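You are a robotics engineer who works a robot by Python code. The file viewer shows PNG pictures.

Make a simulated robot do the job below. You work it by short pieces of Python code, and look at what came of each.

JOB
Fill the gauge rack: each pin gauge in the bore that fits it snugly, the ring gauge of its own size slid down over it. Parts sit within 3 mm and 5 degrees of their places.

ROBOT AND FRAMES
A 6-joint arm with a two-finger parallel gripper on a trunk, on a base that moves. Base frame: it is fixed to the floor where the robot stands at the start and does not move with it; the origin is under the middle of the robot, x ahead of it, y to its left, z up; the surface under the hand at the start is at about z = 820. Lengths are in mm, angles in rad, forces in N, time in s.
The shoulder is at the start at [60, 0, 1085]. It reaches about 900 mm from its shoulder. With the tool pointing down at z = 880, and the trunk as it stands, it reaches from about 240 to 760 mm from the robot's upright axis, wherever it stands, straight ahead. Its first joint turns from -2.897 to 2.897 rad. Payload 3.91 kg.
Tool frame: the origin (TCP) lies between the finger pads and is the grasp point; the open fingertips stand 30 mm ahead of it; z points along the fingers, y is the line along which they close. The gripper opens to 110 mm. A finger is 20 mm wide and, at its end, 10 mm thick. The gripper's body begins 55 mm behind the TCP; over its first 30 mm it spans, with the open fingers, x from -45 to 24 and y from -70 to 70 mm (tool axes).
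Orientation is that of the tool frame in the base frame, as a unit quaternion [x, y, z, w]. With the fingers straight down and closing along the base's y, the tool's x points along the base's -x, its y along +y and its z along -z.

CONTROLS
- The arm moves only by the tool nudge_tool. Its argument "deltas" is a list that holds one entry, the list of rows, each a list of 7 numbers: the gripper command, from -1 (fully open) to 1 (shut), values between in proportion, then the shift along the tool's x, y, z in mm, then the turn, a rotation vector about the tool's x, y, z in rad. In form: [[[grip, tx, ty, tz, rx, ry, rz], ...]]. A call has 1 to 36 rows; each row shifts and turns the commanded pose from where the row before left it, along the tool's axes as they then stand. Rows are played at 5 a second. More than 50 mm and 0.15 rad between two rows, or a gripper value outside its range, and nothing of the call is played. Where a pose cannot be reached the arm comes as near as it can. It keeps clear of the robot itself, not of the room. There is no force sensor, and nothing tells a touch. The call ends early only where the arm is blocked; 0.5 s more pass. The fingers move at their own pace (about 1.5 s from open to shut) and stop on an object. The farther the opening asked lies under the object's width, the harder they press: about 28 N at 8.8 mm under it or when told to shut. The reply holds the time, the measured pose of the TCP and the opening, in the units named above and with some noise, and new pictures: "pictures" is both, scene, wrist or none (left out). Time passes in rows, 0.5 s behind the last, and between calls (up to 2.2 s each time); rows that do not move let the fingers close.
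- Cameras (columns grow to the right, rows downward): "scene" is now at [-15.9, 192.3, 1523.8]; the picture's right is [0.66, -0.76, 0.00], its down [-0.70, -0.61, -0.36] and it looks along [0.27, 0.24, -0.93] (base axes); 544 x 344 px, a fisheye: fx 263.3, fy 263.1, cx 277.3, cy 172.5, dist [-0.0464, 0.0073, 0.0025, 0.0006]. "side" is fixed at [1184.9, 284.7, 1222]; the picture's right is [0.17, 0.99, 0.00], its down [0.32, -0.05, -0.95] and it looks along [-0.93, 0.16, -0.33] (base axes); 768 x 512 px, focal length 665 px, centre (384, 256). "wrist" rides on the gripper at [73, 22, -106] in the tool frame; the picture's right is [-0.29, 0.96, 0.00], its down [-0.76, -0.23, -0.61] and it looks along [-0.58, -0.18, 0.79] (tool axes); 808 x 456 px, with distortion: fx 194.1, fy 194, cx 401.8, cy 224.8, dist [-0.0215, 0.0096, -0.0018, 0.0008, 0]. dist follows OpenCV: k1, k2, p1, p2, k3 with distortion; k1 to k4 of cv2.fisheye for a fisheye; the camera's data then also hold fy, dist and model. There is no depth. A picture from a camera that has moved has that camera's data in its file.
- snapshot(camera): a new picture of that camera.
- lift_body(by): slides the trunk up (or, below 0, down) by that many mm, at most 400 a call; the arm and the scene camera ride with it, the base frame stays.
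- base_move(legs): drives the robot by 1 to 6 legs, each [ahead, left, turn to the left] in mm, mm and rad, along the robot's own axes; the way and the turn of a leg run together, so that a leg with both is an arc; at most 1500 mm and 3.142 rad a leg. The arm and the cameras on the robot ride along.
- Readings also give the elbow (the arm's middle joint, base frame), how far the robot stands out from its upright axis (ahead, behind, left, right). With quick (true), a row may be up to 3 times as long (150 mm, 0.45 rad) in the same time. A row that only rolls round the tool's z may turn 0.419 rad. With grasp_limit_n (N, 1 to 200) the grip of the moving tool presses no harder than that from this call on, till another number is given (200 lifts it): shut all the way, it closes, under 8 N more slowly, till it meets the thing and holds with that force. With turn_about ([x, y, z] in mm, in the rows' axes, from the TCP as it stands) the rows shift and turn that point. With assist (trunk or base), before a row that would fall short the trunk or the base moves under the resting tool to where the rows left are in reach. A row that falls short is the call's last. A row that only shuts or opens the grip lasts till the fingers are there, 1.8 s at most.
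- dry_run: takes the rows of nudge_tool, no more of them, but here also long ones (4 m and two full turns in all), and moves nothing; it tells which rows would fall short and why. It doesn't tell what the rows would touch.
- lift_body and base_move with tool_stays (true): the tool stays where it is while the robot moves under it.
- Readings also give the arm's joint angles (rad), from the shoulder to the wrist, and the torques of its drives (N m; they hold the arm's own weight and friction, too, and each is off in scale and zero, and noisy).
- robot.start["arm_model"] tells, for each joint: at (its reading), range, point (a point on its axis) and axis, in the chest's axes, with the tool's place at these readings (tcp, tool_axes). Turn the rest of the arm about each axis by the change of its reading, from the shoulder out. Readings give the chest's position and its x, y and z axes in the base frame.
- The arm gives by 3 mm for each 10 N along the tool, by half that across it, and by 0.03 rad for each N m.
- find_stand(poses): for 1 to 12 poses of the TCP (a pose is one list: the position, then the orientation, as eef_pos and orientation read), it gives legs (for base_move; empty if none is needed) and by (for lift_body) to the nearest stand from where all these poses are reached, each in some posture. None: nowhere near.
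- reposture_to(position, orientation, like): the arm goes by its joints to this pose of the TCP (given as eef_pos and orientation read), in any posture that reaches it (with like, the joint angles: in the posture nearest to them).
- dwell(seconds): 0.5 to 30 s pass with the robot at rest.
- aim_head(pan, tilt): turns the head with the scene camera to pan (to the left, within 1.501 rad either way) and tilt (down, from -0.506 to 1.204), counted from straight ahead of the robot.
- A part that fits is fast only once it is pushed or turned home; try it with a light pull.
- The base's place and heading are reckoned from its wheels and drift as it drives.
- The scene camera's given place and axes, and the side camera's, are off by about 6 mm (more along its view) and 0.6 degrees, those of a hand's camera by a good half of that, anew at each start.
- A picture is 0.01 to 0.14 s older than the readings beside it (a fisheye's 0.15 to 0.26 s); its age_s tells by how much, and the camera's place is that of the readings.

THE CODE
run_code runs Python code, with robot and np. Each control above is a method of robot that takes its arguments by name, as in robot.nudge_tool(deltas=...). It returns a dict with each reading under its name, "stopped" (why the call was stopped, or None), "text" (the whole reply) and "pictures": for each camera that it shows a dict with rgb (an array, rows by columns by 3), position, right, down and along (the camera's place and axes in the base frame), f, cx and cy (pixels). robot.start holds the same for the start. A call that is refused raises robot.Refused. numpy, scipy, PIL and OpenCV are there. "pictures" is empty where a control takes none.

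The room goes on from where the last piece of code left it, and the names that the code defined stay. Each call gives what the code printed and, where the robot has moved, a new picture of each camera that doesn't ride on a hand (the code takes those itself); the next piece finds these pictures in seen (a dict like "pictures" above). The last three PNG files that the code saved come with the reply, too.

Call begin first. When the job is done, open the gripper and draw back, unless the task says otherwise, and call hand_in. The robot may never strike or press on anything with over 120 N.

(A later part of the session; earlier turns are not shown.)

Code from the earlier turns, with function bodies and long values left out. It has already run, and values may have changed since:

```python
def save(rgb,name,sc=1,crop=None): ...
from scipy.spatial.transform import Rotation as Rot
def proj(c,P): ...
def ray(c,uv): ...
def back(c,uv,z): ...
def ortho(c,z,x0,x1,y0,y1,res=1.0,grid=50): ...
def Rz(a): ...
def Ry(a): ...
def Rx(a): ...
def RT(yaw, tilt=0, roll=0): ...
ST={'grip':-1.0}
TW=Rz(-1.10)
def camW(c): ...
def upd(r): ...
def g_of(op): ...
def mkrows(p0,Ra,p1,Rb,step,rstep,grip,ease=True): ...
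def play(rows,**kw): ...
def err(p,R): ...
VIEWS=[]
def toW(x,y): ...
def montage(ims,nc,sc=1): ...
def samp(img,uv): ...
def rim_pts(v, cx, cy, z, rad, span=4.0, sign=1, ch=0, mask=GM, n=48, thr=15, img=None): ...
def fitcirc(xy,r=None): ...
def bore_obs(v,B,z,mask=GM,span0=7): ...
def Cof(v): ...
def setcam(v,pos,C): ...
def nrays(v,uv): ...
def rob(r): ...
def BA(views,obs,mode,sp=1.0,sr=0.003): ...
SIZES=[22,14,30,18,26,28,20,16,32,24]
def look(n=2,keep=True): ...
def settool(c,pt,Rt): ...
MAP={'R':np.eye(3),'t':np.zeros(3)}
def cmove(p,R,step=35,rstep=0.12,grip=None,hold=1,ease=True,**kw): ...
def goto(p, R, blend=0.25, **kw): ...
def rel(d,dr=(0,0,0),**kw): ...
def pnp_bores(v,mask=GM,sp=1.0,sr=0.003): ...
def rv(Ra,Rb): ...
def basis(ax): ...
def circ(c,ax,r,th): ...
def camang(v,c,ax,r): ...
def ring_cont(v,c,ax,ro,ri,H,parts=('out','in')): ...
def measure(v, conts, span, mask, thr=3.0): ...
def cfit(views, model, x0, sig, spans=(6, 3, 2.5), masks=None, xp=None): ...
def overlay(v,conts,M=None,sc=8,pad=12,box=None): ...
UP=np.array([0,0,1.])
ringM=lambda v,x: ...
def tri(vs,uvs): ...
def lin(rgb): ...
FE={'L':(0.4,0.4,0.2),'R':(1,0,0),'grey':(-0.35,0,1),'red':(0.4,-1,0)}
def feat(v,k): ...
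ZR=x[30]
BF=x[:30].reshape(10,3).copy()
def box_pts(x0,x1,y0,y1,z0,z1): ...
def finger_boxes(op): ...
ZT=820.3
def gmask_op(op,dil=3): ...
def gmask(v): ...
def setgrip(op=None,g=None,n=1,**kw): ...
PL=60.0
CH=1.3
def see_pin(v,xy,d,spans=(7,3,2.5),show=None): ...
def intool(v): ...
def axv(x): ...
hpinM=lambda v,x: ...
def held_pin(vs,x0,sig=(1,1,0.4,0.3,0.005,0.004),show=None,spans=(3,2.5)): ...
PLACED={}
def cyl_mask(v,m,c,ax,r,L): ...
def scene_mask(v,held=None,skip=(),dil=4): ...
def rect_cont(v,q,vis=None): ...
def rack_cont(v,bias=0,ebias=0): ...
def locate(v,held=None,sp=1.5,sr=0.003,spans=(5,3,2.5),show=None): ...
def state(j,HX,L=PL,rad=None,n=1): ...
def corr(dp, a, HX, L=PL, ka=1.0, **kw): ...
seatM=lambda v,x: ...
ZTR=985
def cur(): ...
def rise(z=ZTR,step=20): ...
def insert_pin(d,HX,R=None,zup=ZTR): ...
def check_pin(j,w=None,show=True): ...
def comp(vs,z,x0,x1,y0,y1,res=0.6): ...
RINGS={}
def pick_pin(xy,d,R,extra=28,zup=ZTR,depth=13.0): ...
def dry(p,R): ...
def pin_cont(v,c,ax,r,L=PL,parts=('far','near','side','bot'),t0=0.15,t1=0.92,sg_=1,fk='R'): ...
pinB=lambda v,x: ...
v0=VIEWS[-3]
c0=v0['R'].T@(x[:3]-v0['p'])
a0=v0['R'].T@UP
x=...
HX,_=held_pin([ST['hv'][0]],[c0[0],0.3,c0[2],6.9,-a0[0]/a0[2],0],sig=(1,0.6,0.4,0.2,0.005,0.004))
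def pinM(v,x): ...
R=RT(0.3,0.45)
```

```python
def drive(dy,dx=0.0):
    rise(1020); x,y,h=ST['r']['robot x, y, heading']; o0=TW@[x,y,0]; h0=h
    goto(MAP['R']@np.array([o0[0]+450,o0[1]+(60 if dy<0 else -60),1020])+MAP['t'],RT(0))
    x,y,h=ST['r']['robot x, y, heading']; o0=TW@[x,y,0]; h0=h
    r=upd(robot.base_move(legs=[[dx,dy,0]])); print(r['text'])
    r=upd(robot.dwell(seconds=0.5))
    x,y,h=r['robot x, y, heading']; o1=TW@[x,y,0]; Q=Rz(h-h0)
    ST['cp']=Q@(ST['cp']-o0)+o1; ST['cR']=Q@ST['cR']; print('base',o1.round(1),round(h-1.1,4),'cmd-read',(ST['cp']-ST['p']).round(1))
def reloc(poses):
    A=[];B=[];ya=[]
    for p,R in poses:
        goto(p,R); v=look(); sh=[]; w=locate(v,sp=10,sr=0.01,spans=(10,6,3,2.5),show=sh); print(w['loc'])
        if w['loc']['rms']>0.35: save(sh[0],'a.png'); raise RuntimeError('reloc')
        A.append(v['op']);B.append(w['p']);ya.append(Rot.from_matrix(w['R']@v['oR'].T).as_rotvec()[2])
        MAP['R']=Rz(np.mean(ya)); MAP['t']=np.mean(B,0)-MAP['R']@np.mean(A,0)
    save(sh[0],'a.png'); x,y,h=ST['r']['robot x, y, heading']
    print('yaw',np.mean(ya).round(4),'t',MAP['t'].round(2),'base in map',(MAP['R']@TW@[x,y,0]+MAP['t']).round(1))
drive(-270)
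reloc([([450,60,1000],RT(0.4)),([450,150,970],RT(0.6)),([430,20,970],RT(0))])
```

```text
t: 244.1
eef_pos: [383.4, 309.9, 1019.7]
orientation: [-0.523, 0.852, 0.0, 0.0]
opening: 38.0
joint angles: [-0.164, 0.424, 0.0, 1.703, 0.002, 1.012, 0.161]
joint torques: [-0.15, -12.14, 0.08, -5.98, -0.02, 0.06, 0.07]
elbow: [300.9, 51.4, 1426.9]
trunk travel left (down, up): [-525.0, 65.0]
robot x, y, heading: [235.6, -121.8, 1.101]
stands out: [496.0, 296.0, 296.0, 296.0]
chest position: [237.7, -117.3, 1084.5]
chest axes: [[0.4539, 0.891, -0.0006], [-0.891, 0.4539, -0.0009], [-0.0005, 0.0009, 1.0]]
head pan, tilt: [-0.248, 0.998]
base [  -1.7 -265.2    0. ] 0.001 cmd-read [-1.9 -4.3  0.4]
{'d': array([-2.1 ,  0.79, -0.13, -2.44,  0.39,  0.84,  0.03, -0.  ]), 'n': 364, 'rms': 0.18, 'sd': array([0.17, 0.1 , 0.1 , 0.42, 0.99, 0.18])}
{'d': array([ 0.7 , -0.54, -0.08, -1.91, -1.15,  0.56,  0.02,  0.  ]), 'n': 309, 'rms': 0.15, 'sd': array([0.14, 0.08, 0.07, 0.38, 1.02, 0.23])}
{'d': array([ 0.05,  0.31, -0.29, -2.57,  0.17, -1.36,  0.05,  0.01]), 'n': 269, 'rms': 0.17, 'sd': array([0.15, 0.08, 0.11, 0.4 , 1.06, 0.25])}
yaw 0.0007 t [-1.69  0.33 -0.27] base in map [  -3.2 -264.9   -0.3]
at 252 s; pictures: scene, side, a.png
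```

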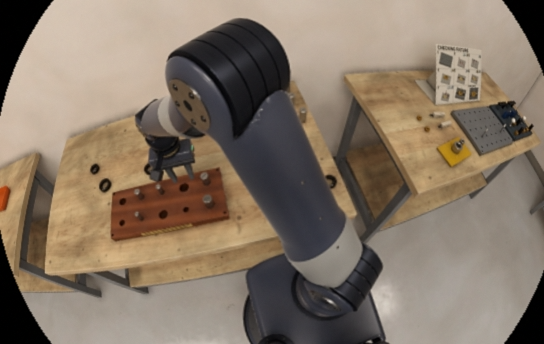

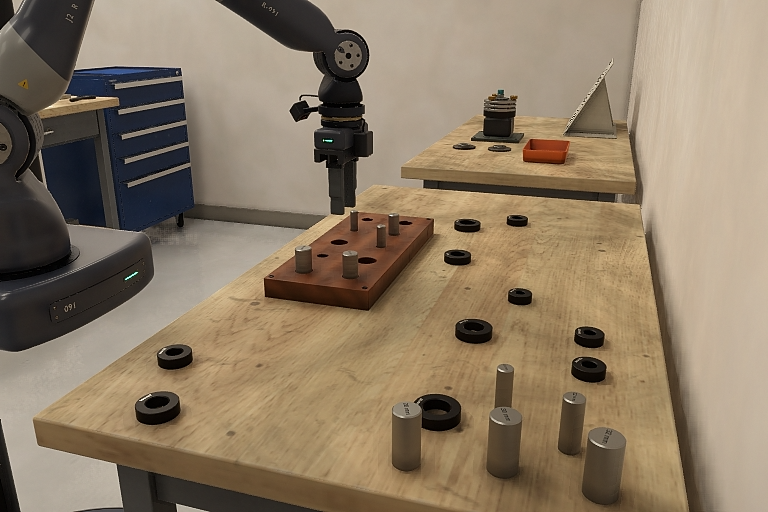

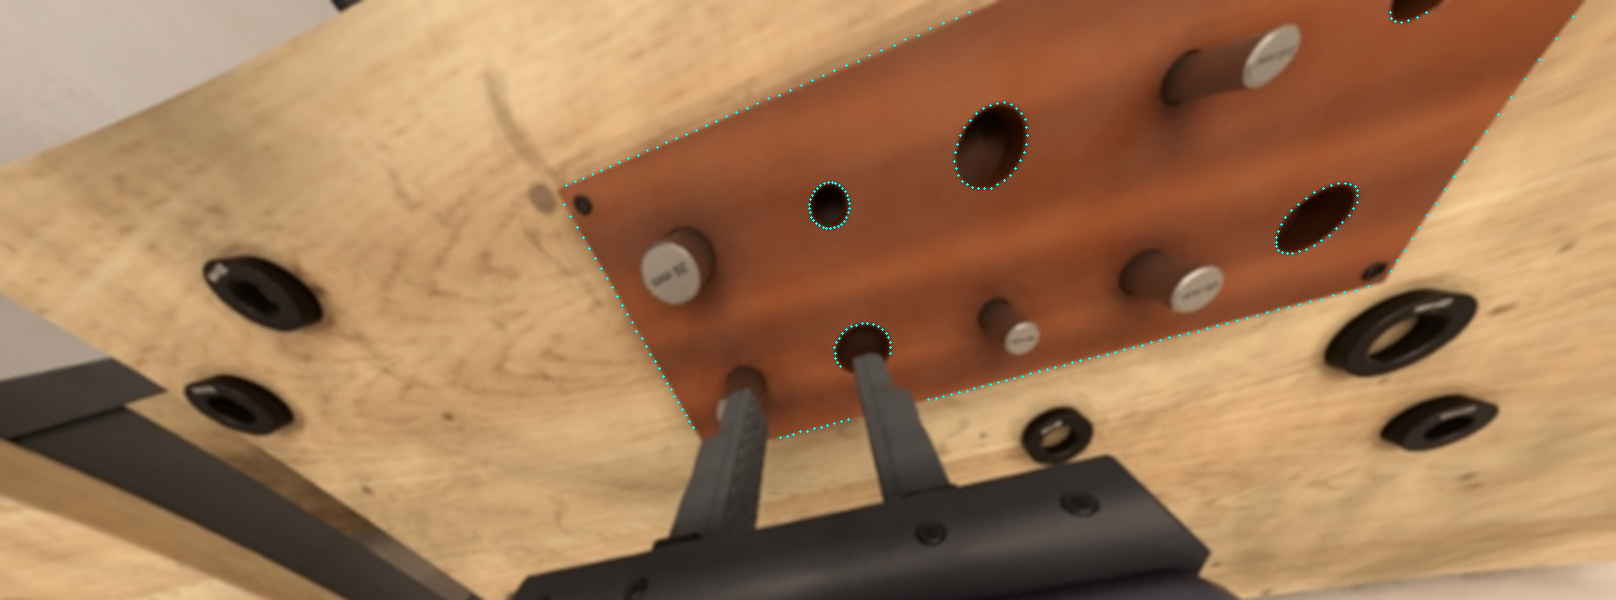

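```python
goto([560,-200,ZTR],RT(0),grip=-1.0); goto([700,-350,950],RT(0,0.1)); va=look()
goto([770,-345,950],RT(-0.1,0.35)); vb=look()
goto([780,-130,940],RT(0.15,0.4)); vc=look()
goto([700,-10,940],RT(0.35,0.25)); vd=look()
save(comp([va,vb],880,600,900,-480,-220,0.4),'a.png'); save(comp([vc,vd],833,600,900,-250,100,0.4),'b.png')
```

```text
at 265 s; pictures: scene, side, a.png, b.png
```

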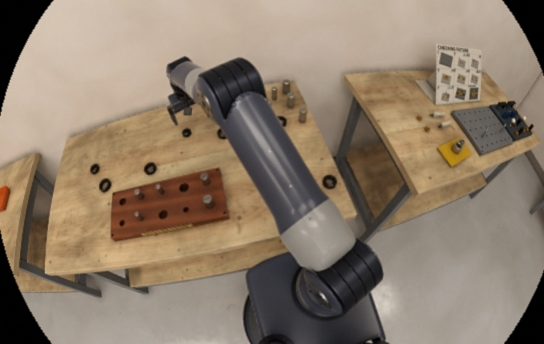

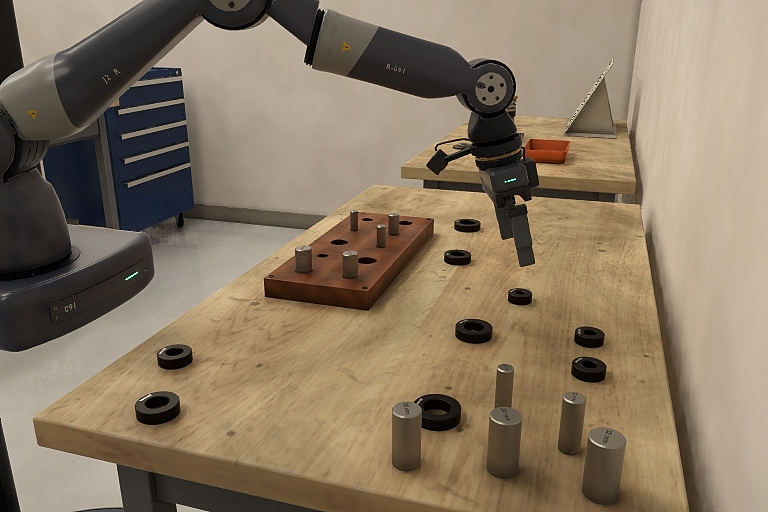

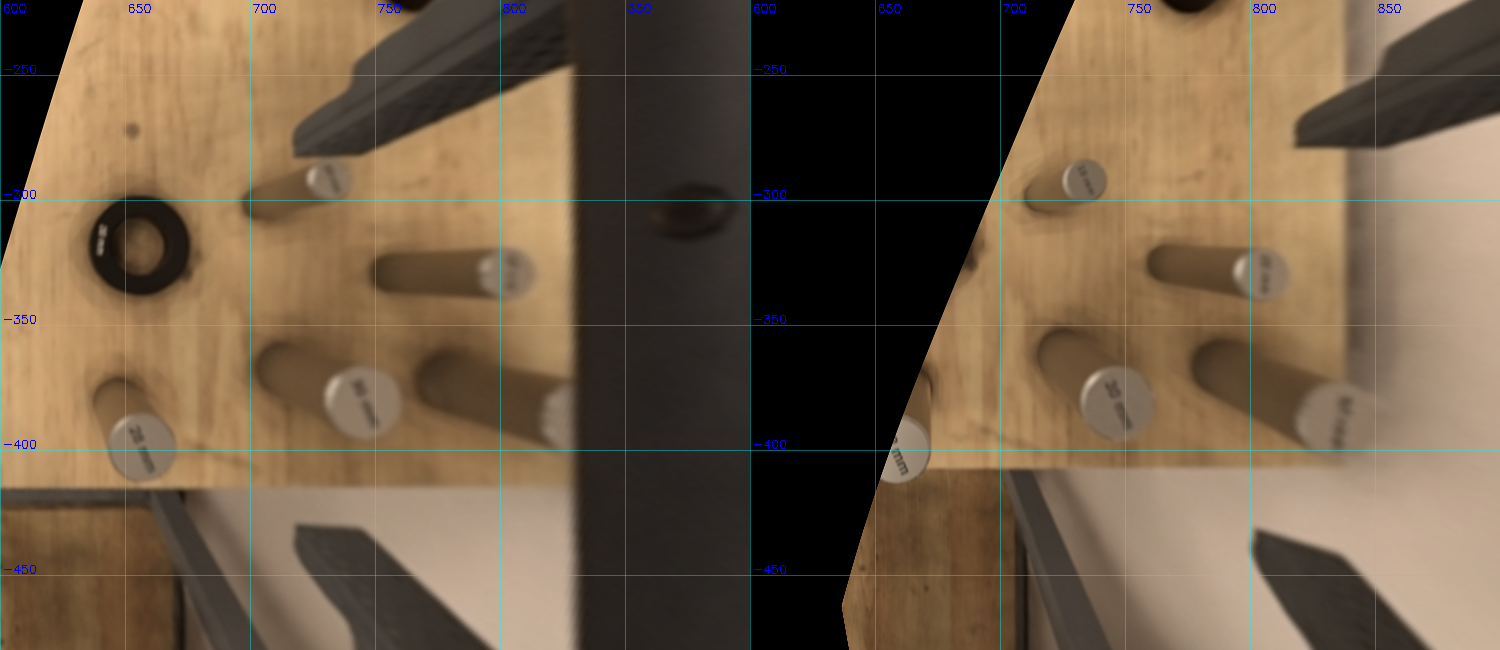

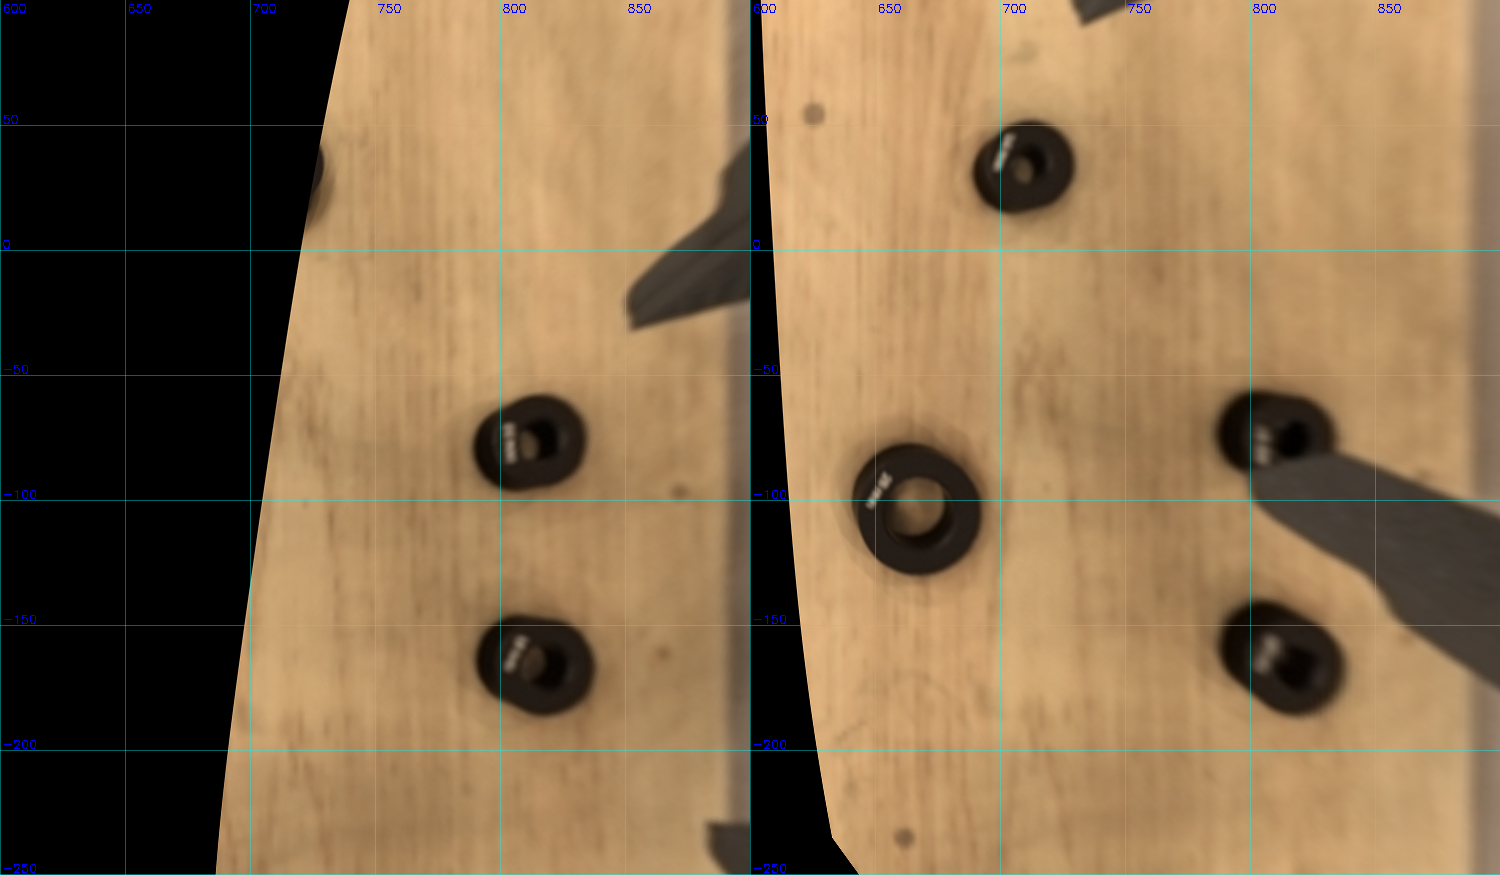

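```python
for c,ro,vs in (([712,34,833],18,[vd]),([816,-76,833],19,[vc]),([818,-167,833],20,[vc,vd]),([667,-105,833],25,[vd]),([*back(va,proj(va,[656,-318,880]),833)[0]],26,[va])):
    x,inf=cfit(vs,ringM,[*c,ro,ro-10.5,13],[5,5,0.5,4,4,0.5]); print(x.round(2),'OD',(2*x[3]).round(1),'ID',(2*x[4]).round(1),inf['n'],inf['rms']); RINGS[int(round(x[3]-11))*2]=x[:2]
RINGS[20]=np.array([326.3,-294.5]); RINGS[24]=np.array([377.6,-400.6]); print(sorted(RINGS))
import builtins,io,contextlib
def quiet(f,*a,keep=('opening','seated','held','LARGE','STOPPED'),last=2,**k):
    buf=io.StringIO()
    try:
        with contextlib.redirect_stdout(buf): out=f(*a,**k)
    except BaseException:
        print(buf.getvalue()); raise
    L=buf.getvalue().splitlines(); ST['log']=L
    print('\n'.join(l for i,l in enumerate(L) if l.startswith(keep) or i>=len(L)-1-last), '\n[%d lines]'%len(L)); return out
HX=quiet(pick_pin,[656.5,-399],28,RT(-0.1,0.22)); quiet(insert_pin,28,HX,RT(0.7,0.22))
```

```text
[712.3   34.4  833.    18.18   7.42  12.95] OD 36.4 ID 14.8 78 0.12
[816.39 -75.97 833.05  19.01  14.58  13.44] OD 38.0 ID 29.2 73 0.34
[ 818.15 -166.69  833.58   19.91   15.82   13.57] OD 39.8 ID 31.6 147 0.32
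[ 667.85 -105.51  833.01   25.03   14.21   13.03] OD 50.1 ID 28.4 85 0.13
[ 666.78 -314.84  832.99   26.11   14.92   12.76] OD 52.2 ID 29.8 77 0.2
[14, 16, 18, 20, 22, 24, 26, 28, 30, 32]
opening 27.5
c0 [-3.77  0.62  5.87] [-0.2203 -0.0016 -1.    ]
held [-3.6455  0.236   5.4245 13.8983 -0.2257 -0.0026] bottom [ 9.56  0.39 63.95] 49 0.23 27.3
held [-3.653   0.3311  5.3452 13.8672 -0.2278 -0.001 ] bottom [ 9.67  0.39 63.85] 56 0.25 27.3 
[10 lines]
code14:48: RuntimeWarning: invalid value encountered in cast
  Ui=np.nan_to_num(u).round().astype(int); ok&=~mask[Ui[:,1].clip(0,H-1),Ui[:,0].clip(0,W-1)]
high [-1.31  0.61 20.91] [-0.0046 -0.0007] [-0.95  0.22  2.4 ] 134 0.17 -25.15
mid [ 0.26 -1.05  8.07] [-0.0037 -0.0015] [-0.3  -1.02  1.47] 118 0.15 -25.05
low [-1.17 -0.62  4.04] [0.005  0.0048] [-1.57 -1.21  2.01] 106 0.16 -24.72
low [-0.96 -0.53  2.99] [0.0059 0.0046] [-1.95 -1.44  1.48] 104 0.16 -24.82
low [-0.26 -0.52  2.96] [0.006  0.0049] [-1.73 -1.69  1.44] 104 0.16 -24.71
  down [0.66 0.22 0.42] [0.0071 0.0033] [-0.91 -1.16  1.41] 97 0.16 -25.47

Traceback (most recent call last):
  File "code37", line 14, in <module>
    HX=quiet(pick_pin,[656.5,-399],28,RT(-0.1,0.22)); quiet(insert_pin,28,HX,RT(0.7,0.22))
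                                                      ~~~~~^^^^^^^^^^^^^^^^^^^^^^^^^^^^^^^
  File "code37", line 9, in quiet
    with contextlib.redirect_stdout(buf): out=f(*a,**k)
                                              ~^^^^^^^^
  File "code24", line 48, in insert_pin
    rel([-b[0]*k,-b[1]*k,dz]); b,a,o=S('  down')
                                     ~^^^^^^^^^^
  File "code24", line 35, in S
    if ST['v']['loc']['rms']>0.45 or ST['v']['loc']['n']<100: raise RuntimeError('locate')
                                                              ^^^^^^^^^^^^^^^^^^^^^^^^^^^^
RuntimeError: locate
at 292 s; pictures: scene, side, a.png
```

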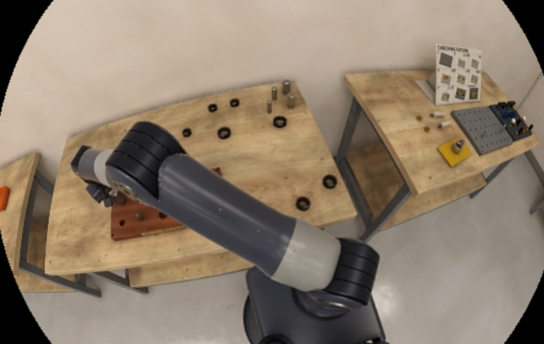

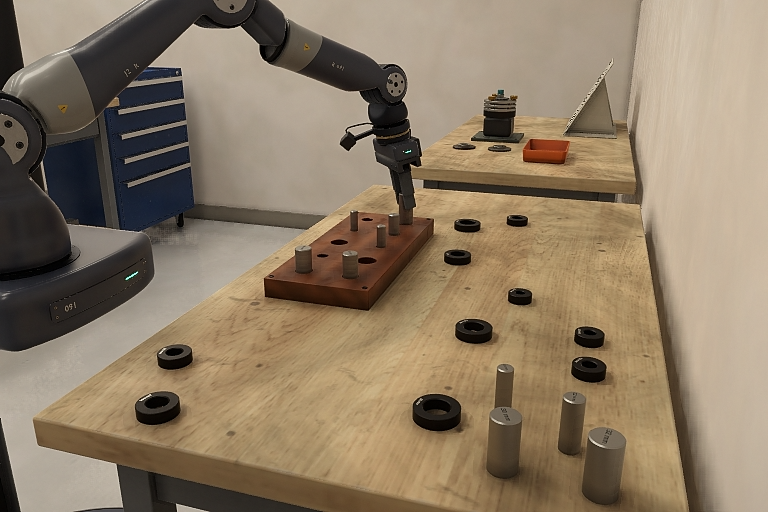

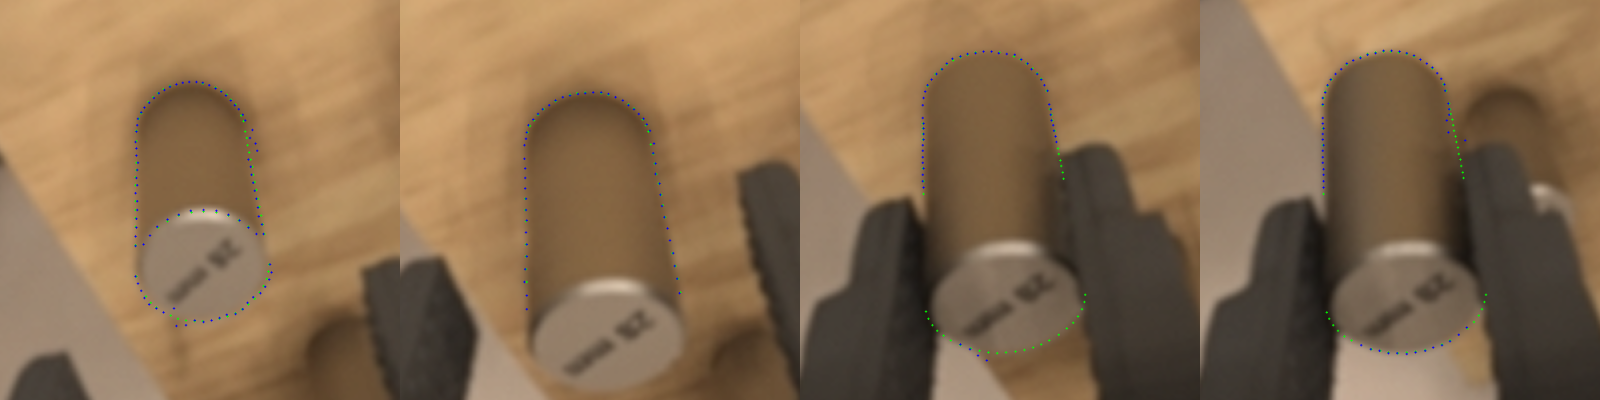

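```python
import warnings; warnings.filterwarnings('ignore')
print(ST['v']['loc'])
def Sfn(j,HX,**kw):
    def S(tag):
        b,a,o=state(j,HX,**kw); L=ST['v']['loc']; print(tag,b.round(2),a[:2].round(4),o.round(2),L['n'],L['rms'],L['sd'][:3],ST['r']['joint torques'][1])
        if L['rms']>0.45 or L['n']<50 or L['sd'][:2].max()>0.5: raise RuntimeError('locate')
        return b,a,o
    return S
def insert_pin(d,HX,R=None,zup=ZTR):
    j=SIZES.index(d); R=RT(0) if R is None else R; S=Sfn(j,HX)
    tgt=lambda gap: np.array([*BF[j,:2],ZR+gap])-R@(HX[:3]-axv(HX)*PL)
    rise(zup); goto([*tgt(0)[:2],zup],R); goto(tgt(18),R,step=20)
    b,a,o=S('high'); corr([-b[0]*.7,-b[1]*.7,9-b[2]],a,HX,ka=0.7,step=6)
    b,a,o=S('mid'); corr([-b[0]*.6,-b[1]*.6,3.5-b[2]],a,HX,ka=0.5,step=6)
    return finish_pin(d,HX)
def finish_pin(d,HX):
    j=SIZES.index(d); S=Sfn(j,HX)
    for attempt in range(4):
        b,a,o=S('low'); oz=[o[2]]
        for i in range(5):
            if np.hypot(*b[:2])<0.6 or b[2]<1.0: break
            corr([-b[0]*.5,-b[1]*.5,0.5*(3-b[2])],a,HX,ka=0); b,a,o=S('low'); oz.append(o[2])
        o0=np.mean(oz); ok=False
        for i in range(18):
            k=0.4 if b[2]>0 else 0
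            dz=-2.5 if b[2]>-4 else (-5 if b[2]>-13 else -2.5 if b[2]>-18.5 else -1.7)
            rel([-b[0]*k,-b[1]*k,dz]); b,a,o=S('  down')
            if b[2]<-20.3 and o[2]-o0>1.8: ok=True;break
            if b[2]<-24.5: raise RuntimeError('too deep')
            if o[2]-o0>3.5: break
        if ok: break
        if b[2]<-5: raise RuntimeError('jam')
        rel([0,0,(o[2]-o0)+3.5-b[2]])
    else: raise RuntimeError('no entry')
    rel([0,0,o[2]-o0-0.3]); setgrip(d+6); setgrip(d+24); rel([0,0,50],step=12); PLACED[j]='pin'
    return check_pin(j)
finish_pin(28,HX)
```

```text
{'d': array([-0.43, -0.24,  0.28, -0.92,  0.18,  2.84,  0.01, -0.03]), 'n': 97, 'rms': 0.16, 'sd': array([0.12, 0.13, 0.21, 1.24, 1.75, 1.24])}
low [0.68 0.26 0.42] [0.0065 0.003 ] [-0.89 -1.12  1.41] 97 0.14 [0.12 0.13 0.2 ] -25.47
  down [ 0.87  0.28 -0.23] [0.0067 0.0024] [-0.43 -1.    3.25] 97 0.15 [0.12 0.13 0.2 ] -23.47
  down [ 0.41 -0.09 -0.73] [0.0087 0.0034] [-0.89 -1.36  5.25] 95 0.15 [0.12 0.13 0.2 ] -20.96
low [ 0.92 -0.27  4.34] [0.0048 0.0047] [-0.38 -1.54  2.24] 105 0.16 [0.11 0.12 0.17] -25.08
low [0.56 0.01 3.47] [0.0068 0.0046] [-0.27 -1.4   2.05] 102 0.15 [0.12 0.12 0.18] -24.9
  down [0.05 0.59 1.24] [0.0077 0.003 ] [-0.56 -0.81  2.31] 97 0.12 [0.12 0.13 0.21] -24.97
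  down [ 0.42  0.52 -0.35] [0.0073 0.0029] [-0.17 -0.65  3.23] 96 0.14 [0.12 0.13 0.21] -23.54
  down [-0.17 -0.03 -5.11] [0.0067 0.0034] [-0.76 -1.19  0.96] 93 0.15 [0.1  0.12 0.2 ] -25.44
  down [-0.21 -0.07 -9.08] [0.0052 0.0051] [-0.8  -1.24  1.99] 90 0.18 [0.1  0.13 0.2 ] -25.45
  down [ -0.01  -0.04 -14.47] [0.0078 0.0038] [-0.61 -1.21  1.61] 88 0.15 [0.09 0.13 0.19] -25.87
  down [ -0.19  -0.21 -16.58] [0.0055 0.0021] [-0.78 -1.38  1.99] 86 0.16 [0.08 0.13 0.19] -24.66
  down [ -0.02  -0.61 -19.62] [0.0067 0.0015] [-0.62 -1.78  1.46] 85 0.17 [0.08 0.13 0.19] -24.64
  down [  0.08  -0.38 -20.55] [0.0073 0.0031] [-0.51 -1.55  2.23] 81 0.15 [0.08 0.13 0.19] -24.97
  down [  0.03  -0.14 -20.99] [0.0053 0.0017] [-0.56 -1.31  3.49] 82 0.16 [0.08 0.13 0.19] -23.06
  down [  0.04  -0.18 -20.98] [0.0058 0.0017] [-0.55 -1.35  5.2 ] 82 0.16 [0.08 0.13 0.19] -20.52
seated 28 [-0.08  0.04 38.3 ] 14.04 36 0.23
at 304 s; pictures: scene, side, b.png
```

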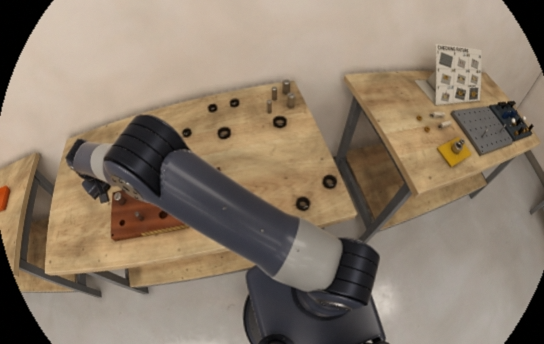

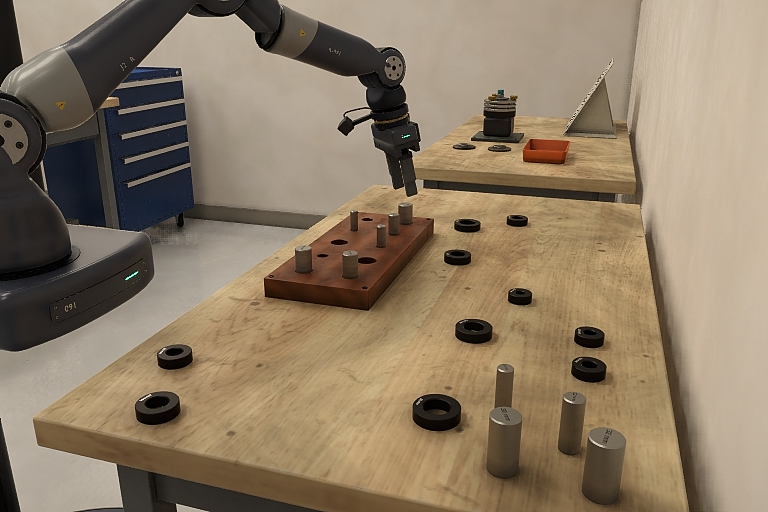

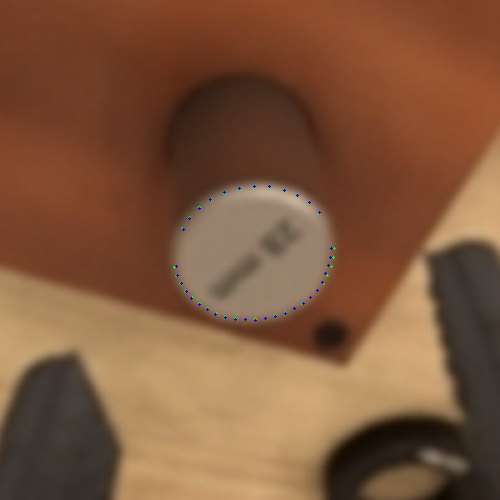

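```python
def finish_pin(d,HX):
    j=SIZES.index(d); S=Sfn(j,HX)
    for attempt in range(4):
        b,a,o=S('low'); oz=[o[2]]
        for i in range(5):
            if np.hypot(*b[:2])<0.5 or b[2]<1.0: break
            corr([-b[0]*.5,-b[1]*.5,0.5*(2.5-b[2])],a,HX,ka=0); b,a,o=S('low'); oz.append(o[2])
        o0=np.mean(oz); ok=False
        for i in range(22):
            k=0.4 if b[2]>0 else 0
            dz=-2.5 if b[2]>-4 else (-5 if b[2]>-13 else -2.5 if b[2]>-18.5 else -1.7)
            if b[2]>-2 and o[2]-o0>1.0: k=0.7; dz=-0.4
            rel([-b[0]*k,-b[1]*k,dz]); b,a,o=S('  down')
            if b[2]<-20.3 and o[2]-o0>1.8: ok=True;break
            if b[2]<-24.5: raise RuntimeError('too deep')
            if o[2]-o0>3.5: break
        if ok: break
        if b[2]<-5: raise RuntimeError('jam')
        print('LARGE lag at rim, retry'); rel([0,0,(o[2]-o0)+3.0-b[2]])
    else: raise RuntimeError('no entry')
    rel([0,0,o[2]-o0-0.3]); setgrip(d+6); setgrip(d+24); rel([0,0,50],step=12); PLACED[j]='pin'
    return check_pin(j)
HX=quiet(pick_pin,[746,-381.5],30,RT(-0.15,0.25)); quiet(insert_pin,30,HX,RT(0.5,0.25),last=12)
```

```text
see [ 749.27 -379.75  880.39   17.15] 61 0.51 [0.171, 1.169, 0.0, 0.686, 0.003, 1.037, -0.021]

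Traceback (most recent call last):
  File "code39", line 24, in <module>
    HX=quiet(pick_pin,[746,-381.5],30,RT(-0.15,0.25)); quiet(insert_pin,30,HX,RT(0.5,0.25),last=12)
  File "code37", line 9, in quiet
    with contextlib.redirect_stdout(buf): out=f(*a,**k)
                                              ~^^^^^^^^
  File "code31", line 8, in pick_pin
    if inf['n']<40 or inf['rms']>0.55 or abs(2*x[3]-d)>1.2: save(montage(sh,3),'a.png'); save(v['rgb'],'b.png',2); raise RuntimeError('pin fit')
                                                                                                                   ^^^^^^^^^^^^^^^^^^^^^^^^^^^^^
RuntimeError: pin fit
at 313 s; pictures: scene, side, a.png, b.png
```

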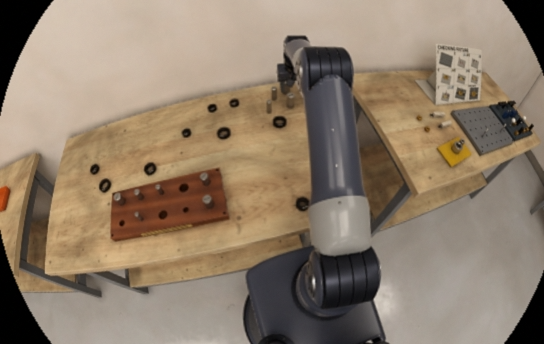

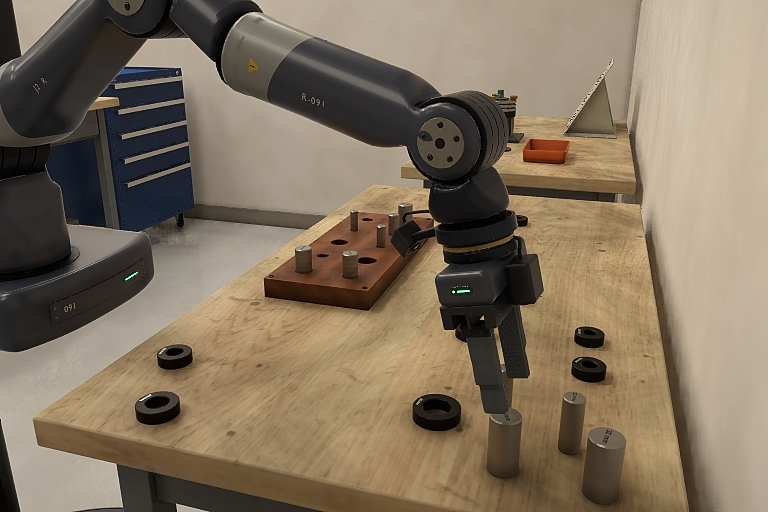

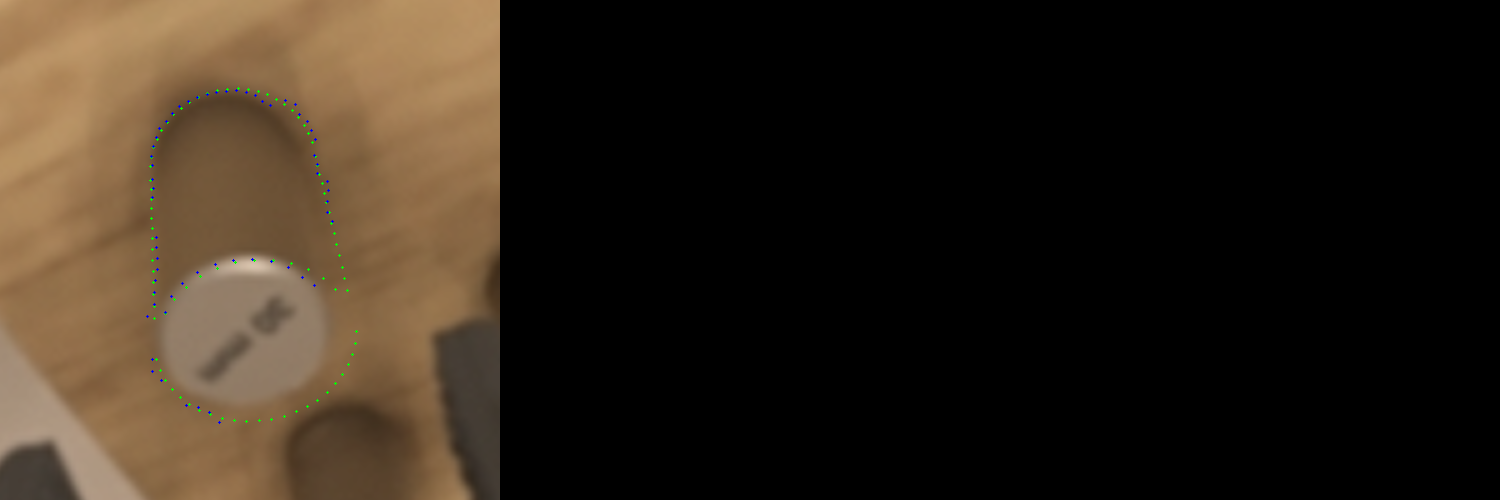

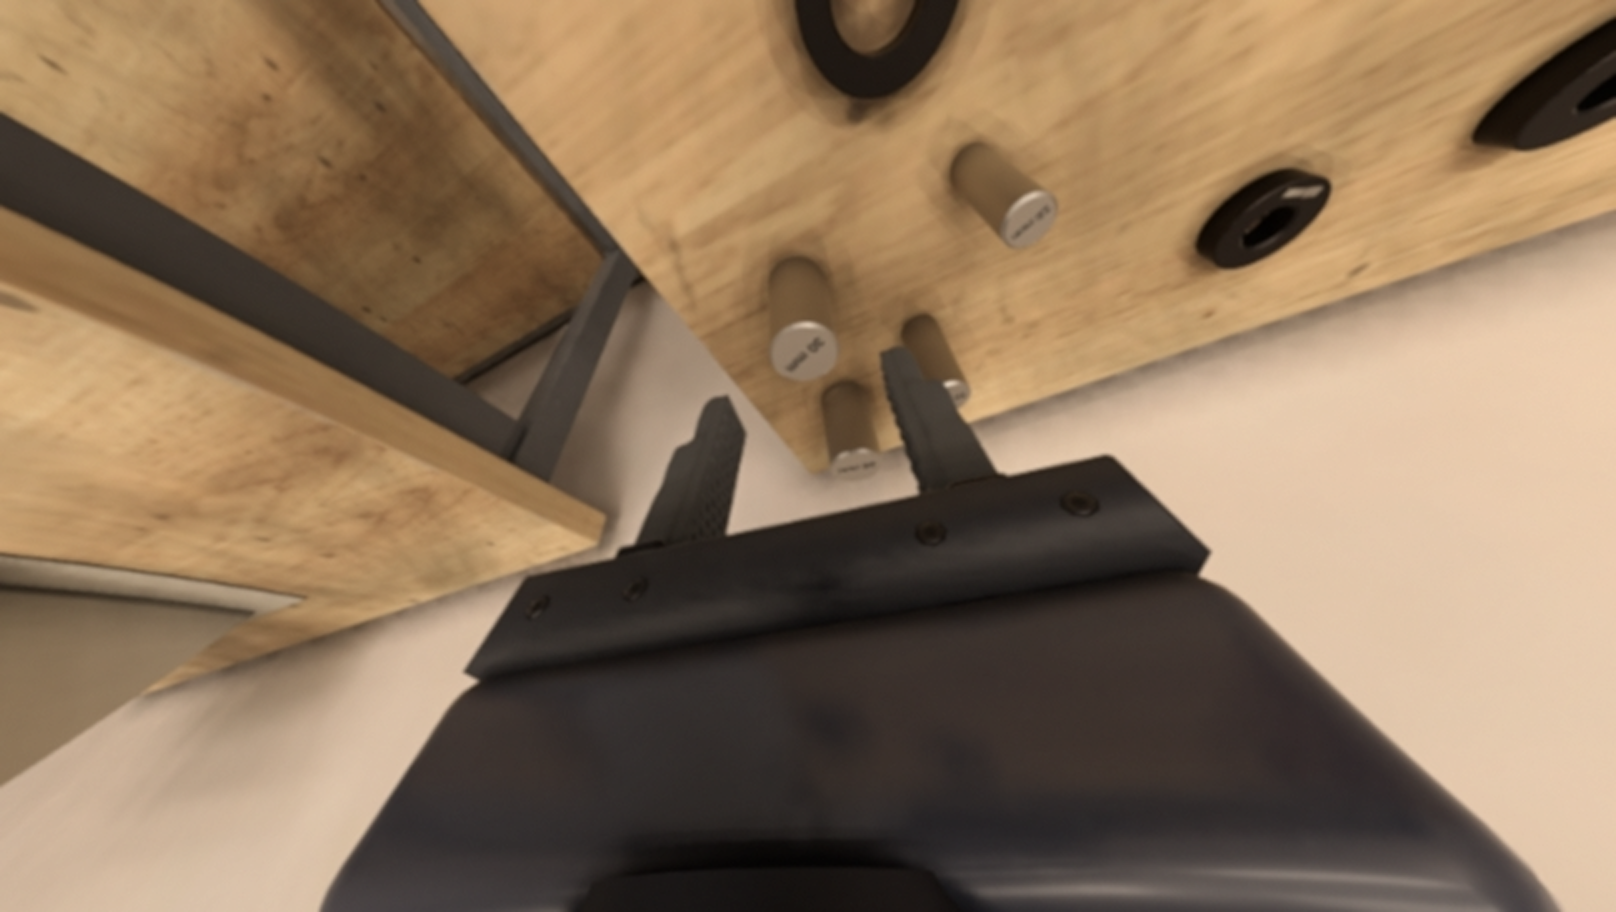

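```python
FE['grey']=(-0.3,0,1)
def pinTop(v,x): return pin_cont(v,x[:3],UP,x[3],parts=('far','near'),fk='grey',sg_=-1)
def pinM(v,x):
    d=v['position']-x[:3]; flat=d[2]<0.62*np.linalg.norm(d)
    return pin_cont(v,x[:3],UP,x[3],parts=('side','bot'))+([] if flat else pinTop(v,x))
def see_pin(v,xy,d,spans=(7,3,2.5),show=None):
    x0=np.array([xy[0],xy[1],ZT+PL,d/2-0.1]); x=x0
    if spans[0]>5:
        x,inf=cfit([v],pinM,x0,[10,10,0,0],spans=spans[:-2])
    x,inf=cfit([v],pinM,x,[10,10,0.2,0.15],spans=spans[-2:],xp=x0)
    if show is not None: show.append(overlay(v,pinM(v,x),inf['M'][0],sc=5))
    return x,inf
v=VIEWS[-1]; v.pop('_f'); sh=[]
for xy,d in (([746,-381.5],30),([733,-292],18),([803.5,-329],22),([834,-390],32)):
    x,inf=see_pin(v,xy,d,spans=(10,6,3,2.5),show=sh); print(x.round(2),inf['n'],inf['rms'])
save(montage(sh,4,0.8),'a.png')
```

```text
[ 746.58 -380.52  880.13   14.8 ] 76 0.4
[ 733.56 -291.99  880.05    8.76] 87 0.44
[ 804.71 -329.28  880.33   10.9 ] 45 0.35
[ 833.42 -387.48  880.29   15.81] 52 0.44
at 313 s; pictures: a.png
```

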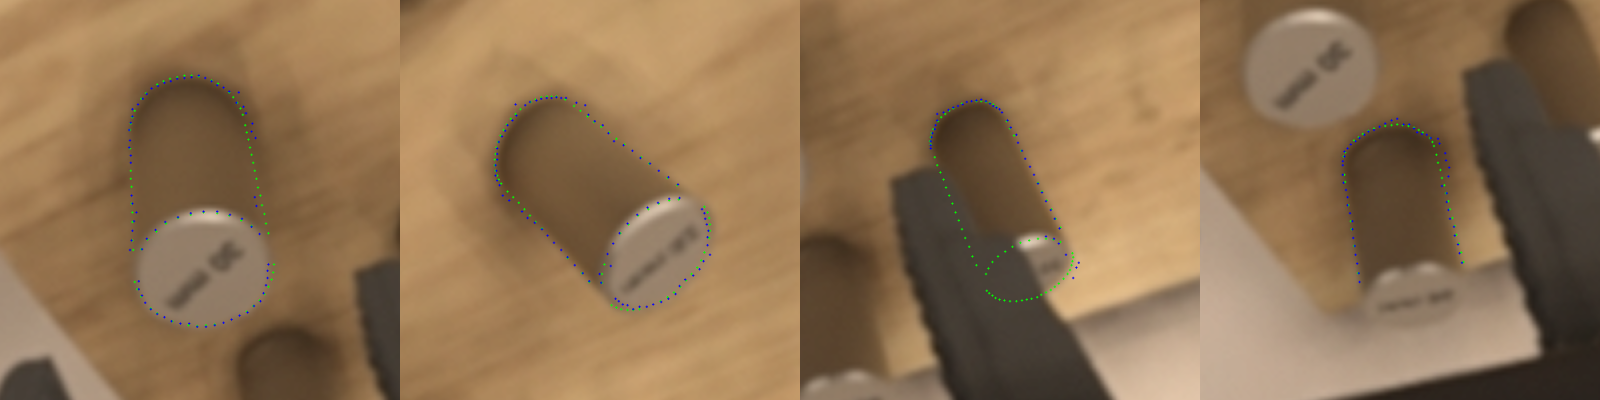

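```python
def remeasure(d,tilt,at=(520,-215)):
    c0,a0=ST['c0']; goto([*at,ZTR],RT(0,tilt)); v=look(); sh=[]
    x,inf=held_pin([v],[c0[0],0.35,c0[2],d/2-0.12,-a0[0]/a0[2],0],sig=(1,0.6,0.4,0.15,0.004,0.003),show=sh); print('held*',x.round(4),'bottom',(x[:3]-axv(x)*PL).round(2),inf['n'],inf['rms'],ST['open'])
    save(sh[0],'c.png')
    if inf['rms']>0.35 or inf['n']<30: raise RuntimeError('held fit')
    return x
HX=quiet(pick_pin,[746.5,-380.8],30,RT(-0.15,0.25)); HX=remeasure(30,0.25); quiet(insert_pin,30,HX,RT(0.5,0.25),last=12)
```

```text
opening 29.6
c0 [-3.26  0.3   5.82] [-0.2549 -0.002  -1.    ]
held [-3.5239  0.585   5.7096 14.5855 -0.2578 -0.0006] bottom [11.46  0.62 63.81] 47 0.33 29.6
held [-3.5917  0.4681  6.0182 14.6314 -0.2522 -0.0011] bottom [11.08  0.53 64.2 ] 53 0.17 29.6 
[7 lines]
held* [-3.681   0.5695  6.2874 14.7027 -0.2509 -0.0002] bottom [10.92  0.58 64.48] 60 0.21 29.6
low [-0.58 -0.22  3.45] [-0.0026  0.0004] [-0.71 -1.37  0.62] 165 0.16 [0.09 0.09 0.06] -18.29
low [-0.32 -0.15  2.56] [-0.0025  0.0011] [-0.74 -1.4   0.21] 165 0.16 [0.09 0.09 0.06] -18.12
  down [ 0.13 -0.05  0.85] [-0.0031  0.0009] [-0.42 -1.37  0.99] 164 0.16 [0.08 0.09 0.06] -18.27
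  down [ 0.07 -0.16 -0.43] [-0.0027  0.0016] [-0.42 -1.49  2.22] 162 0.16 [0.08 0.09 0.06] -16.5
  down [-0.2  -0.13 -2.31] [-0.0005  0.0021] [-0.64 -1.58  0.74] 159 0.19 [0.08 0.09 0.06] -18.19
  down [-0.22 -0.04 -5.27] [0.001  0.0049] [-0.66 -1.49  0.27] 156 0.15 [0.08 0.09 0.06] -18.74
  down [-0.37 -0.11 -9.84] [-0.0001  0.0061] [-0.82 -1.56  0.71] 151 0.16 [0.08 0.09 0.06] -18.57
  down [ -0.19  -0.15 -14.63] [0.0006 0.0029] [-0.64 -1.6   0.91] 150 0.17 [0.08 0.08 0.06] -18.52
  down [ -0.15  -0.17 -17.35] [0.0004 0.0031] [-0.6  -1.62  0.7 ] 149 0.17 [0.07 0.08 0.06] -19.34
  down [ -0.28   0.   -19.5 ] [-0.0008  0.0037] [-0.72 -1.44  1.05] 149 0.17 [0.08 0.08 0.06] -18.57
  down [ -0.3   -0.02 -20.64] [-0.0015  0.0042] [-0.75 -1.47  1.6 ] 149 0.17 [0.07 0.08 0.06] -18.74
  down [ -0.23  -0.   -20.69] [-0.003   0.0012] [-0.68 -1.45  3.26] 149 0.18 [0.08 0.08 0.06] -16.98
seated 30 [ 0.04  0.09 38.3 ] 14.94 36 0.25 
[17 lines]
at 346 s; pictures: scene, side, a.png, c.png, b.png
```

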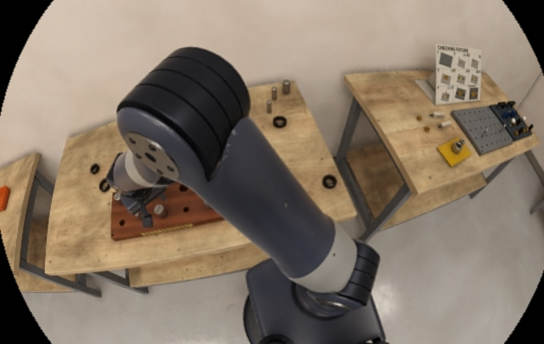

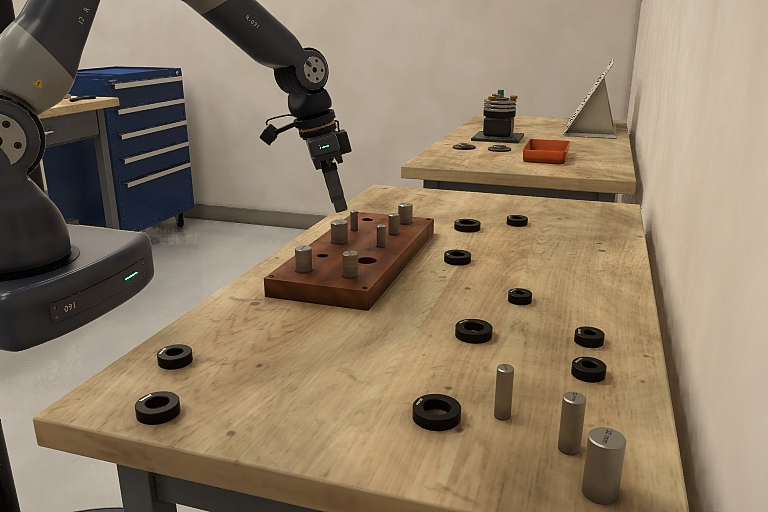

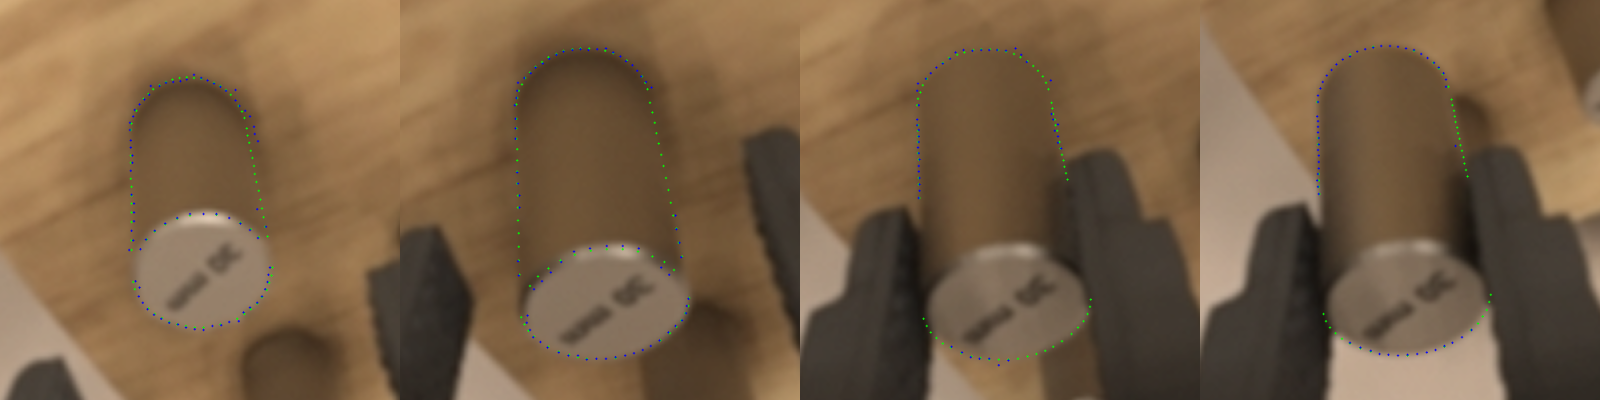

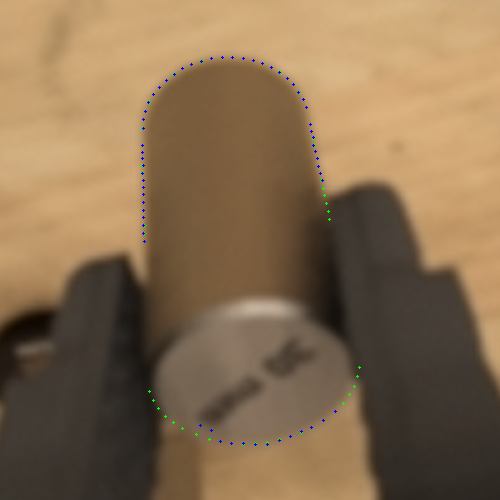

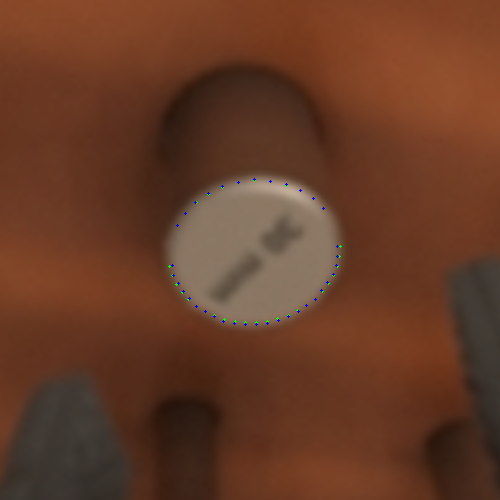

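```python
HX=quiet(pick_pin,[733.5,-292],18,RT(0,0.18),last=0); HX=remeasure(18,0.18); quiet(insert_pin,18,HX,RT(0.3,0.18),last=4)
```

```text
opening 17.2
held [-2.5948  0.5368  5.3115  8.7628 -0.1821 -0.0009] bottom [ 8.16  0.59 64.34] 53 0.09 17.2
held [-2.74    0.6815  5.2456  8.6882 -0.1846  0.0007] bottom [ 8.15  0.64 64.25] 50 0.16 17.2 
[8 lines]
held* [-2.6188  0.4544  5.509   8.8209 -0.1789 -0.0005] bottom [ 7.95  0.48 64.57] 53 0.06 17.2
  down [  0.24  -0.38 -18.08] [-0.0012 -0.001 ] [ 0.5  -0.62 -0.37] 90 0.19 [0.2  0.24 0.11] -15.89
  down [ -0.08  -0.25 -20.89] [0.0013 0.002 ] [ 0.18 -0.49 -0.67] 88 0.18 [0.19 0.26 0.12] -16.51
  down [  0.    -0.07 -20.86] [-0.0015  0.0008] [ 0.26 -0.3   1.06] 88 0.17 [0.19 0.26 0.12] -13.64
  down [ -0.    -0.19 -20.94] [-0.0021  0.0002] [ 0.26 -0.43  2.68] 87 0.18 [0.19 0.26 0.12] -13.24
seated 18 [-0.07  0.09 38.3 ] 8.85 36 0.22 
[15 lines]
at 380 s; pictures: scene, side, a.png, c.png, b.png
```

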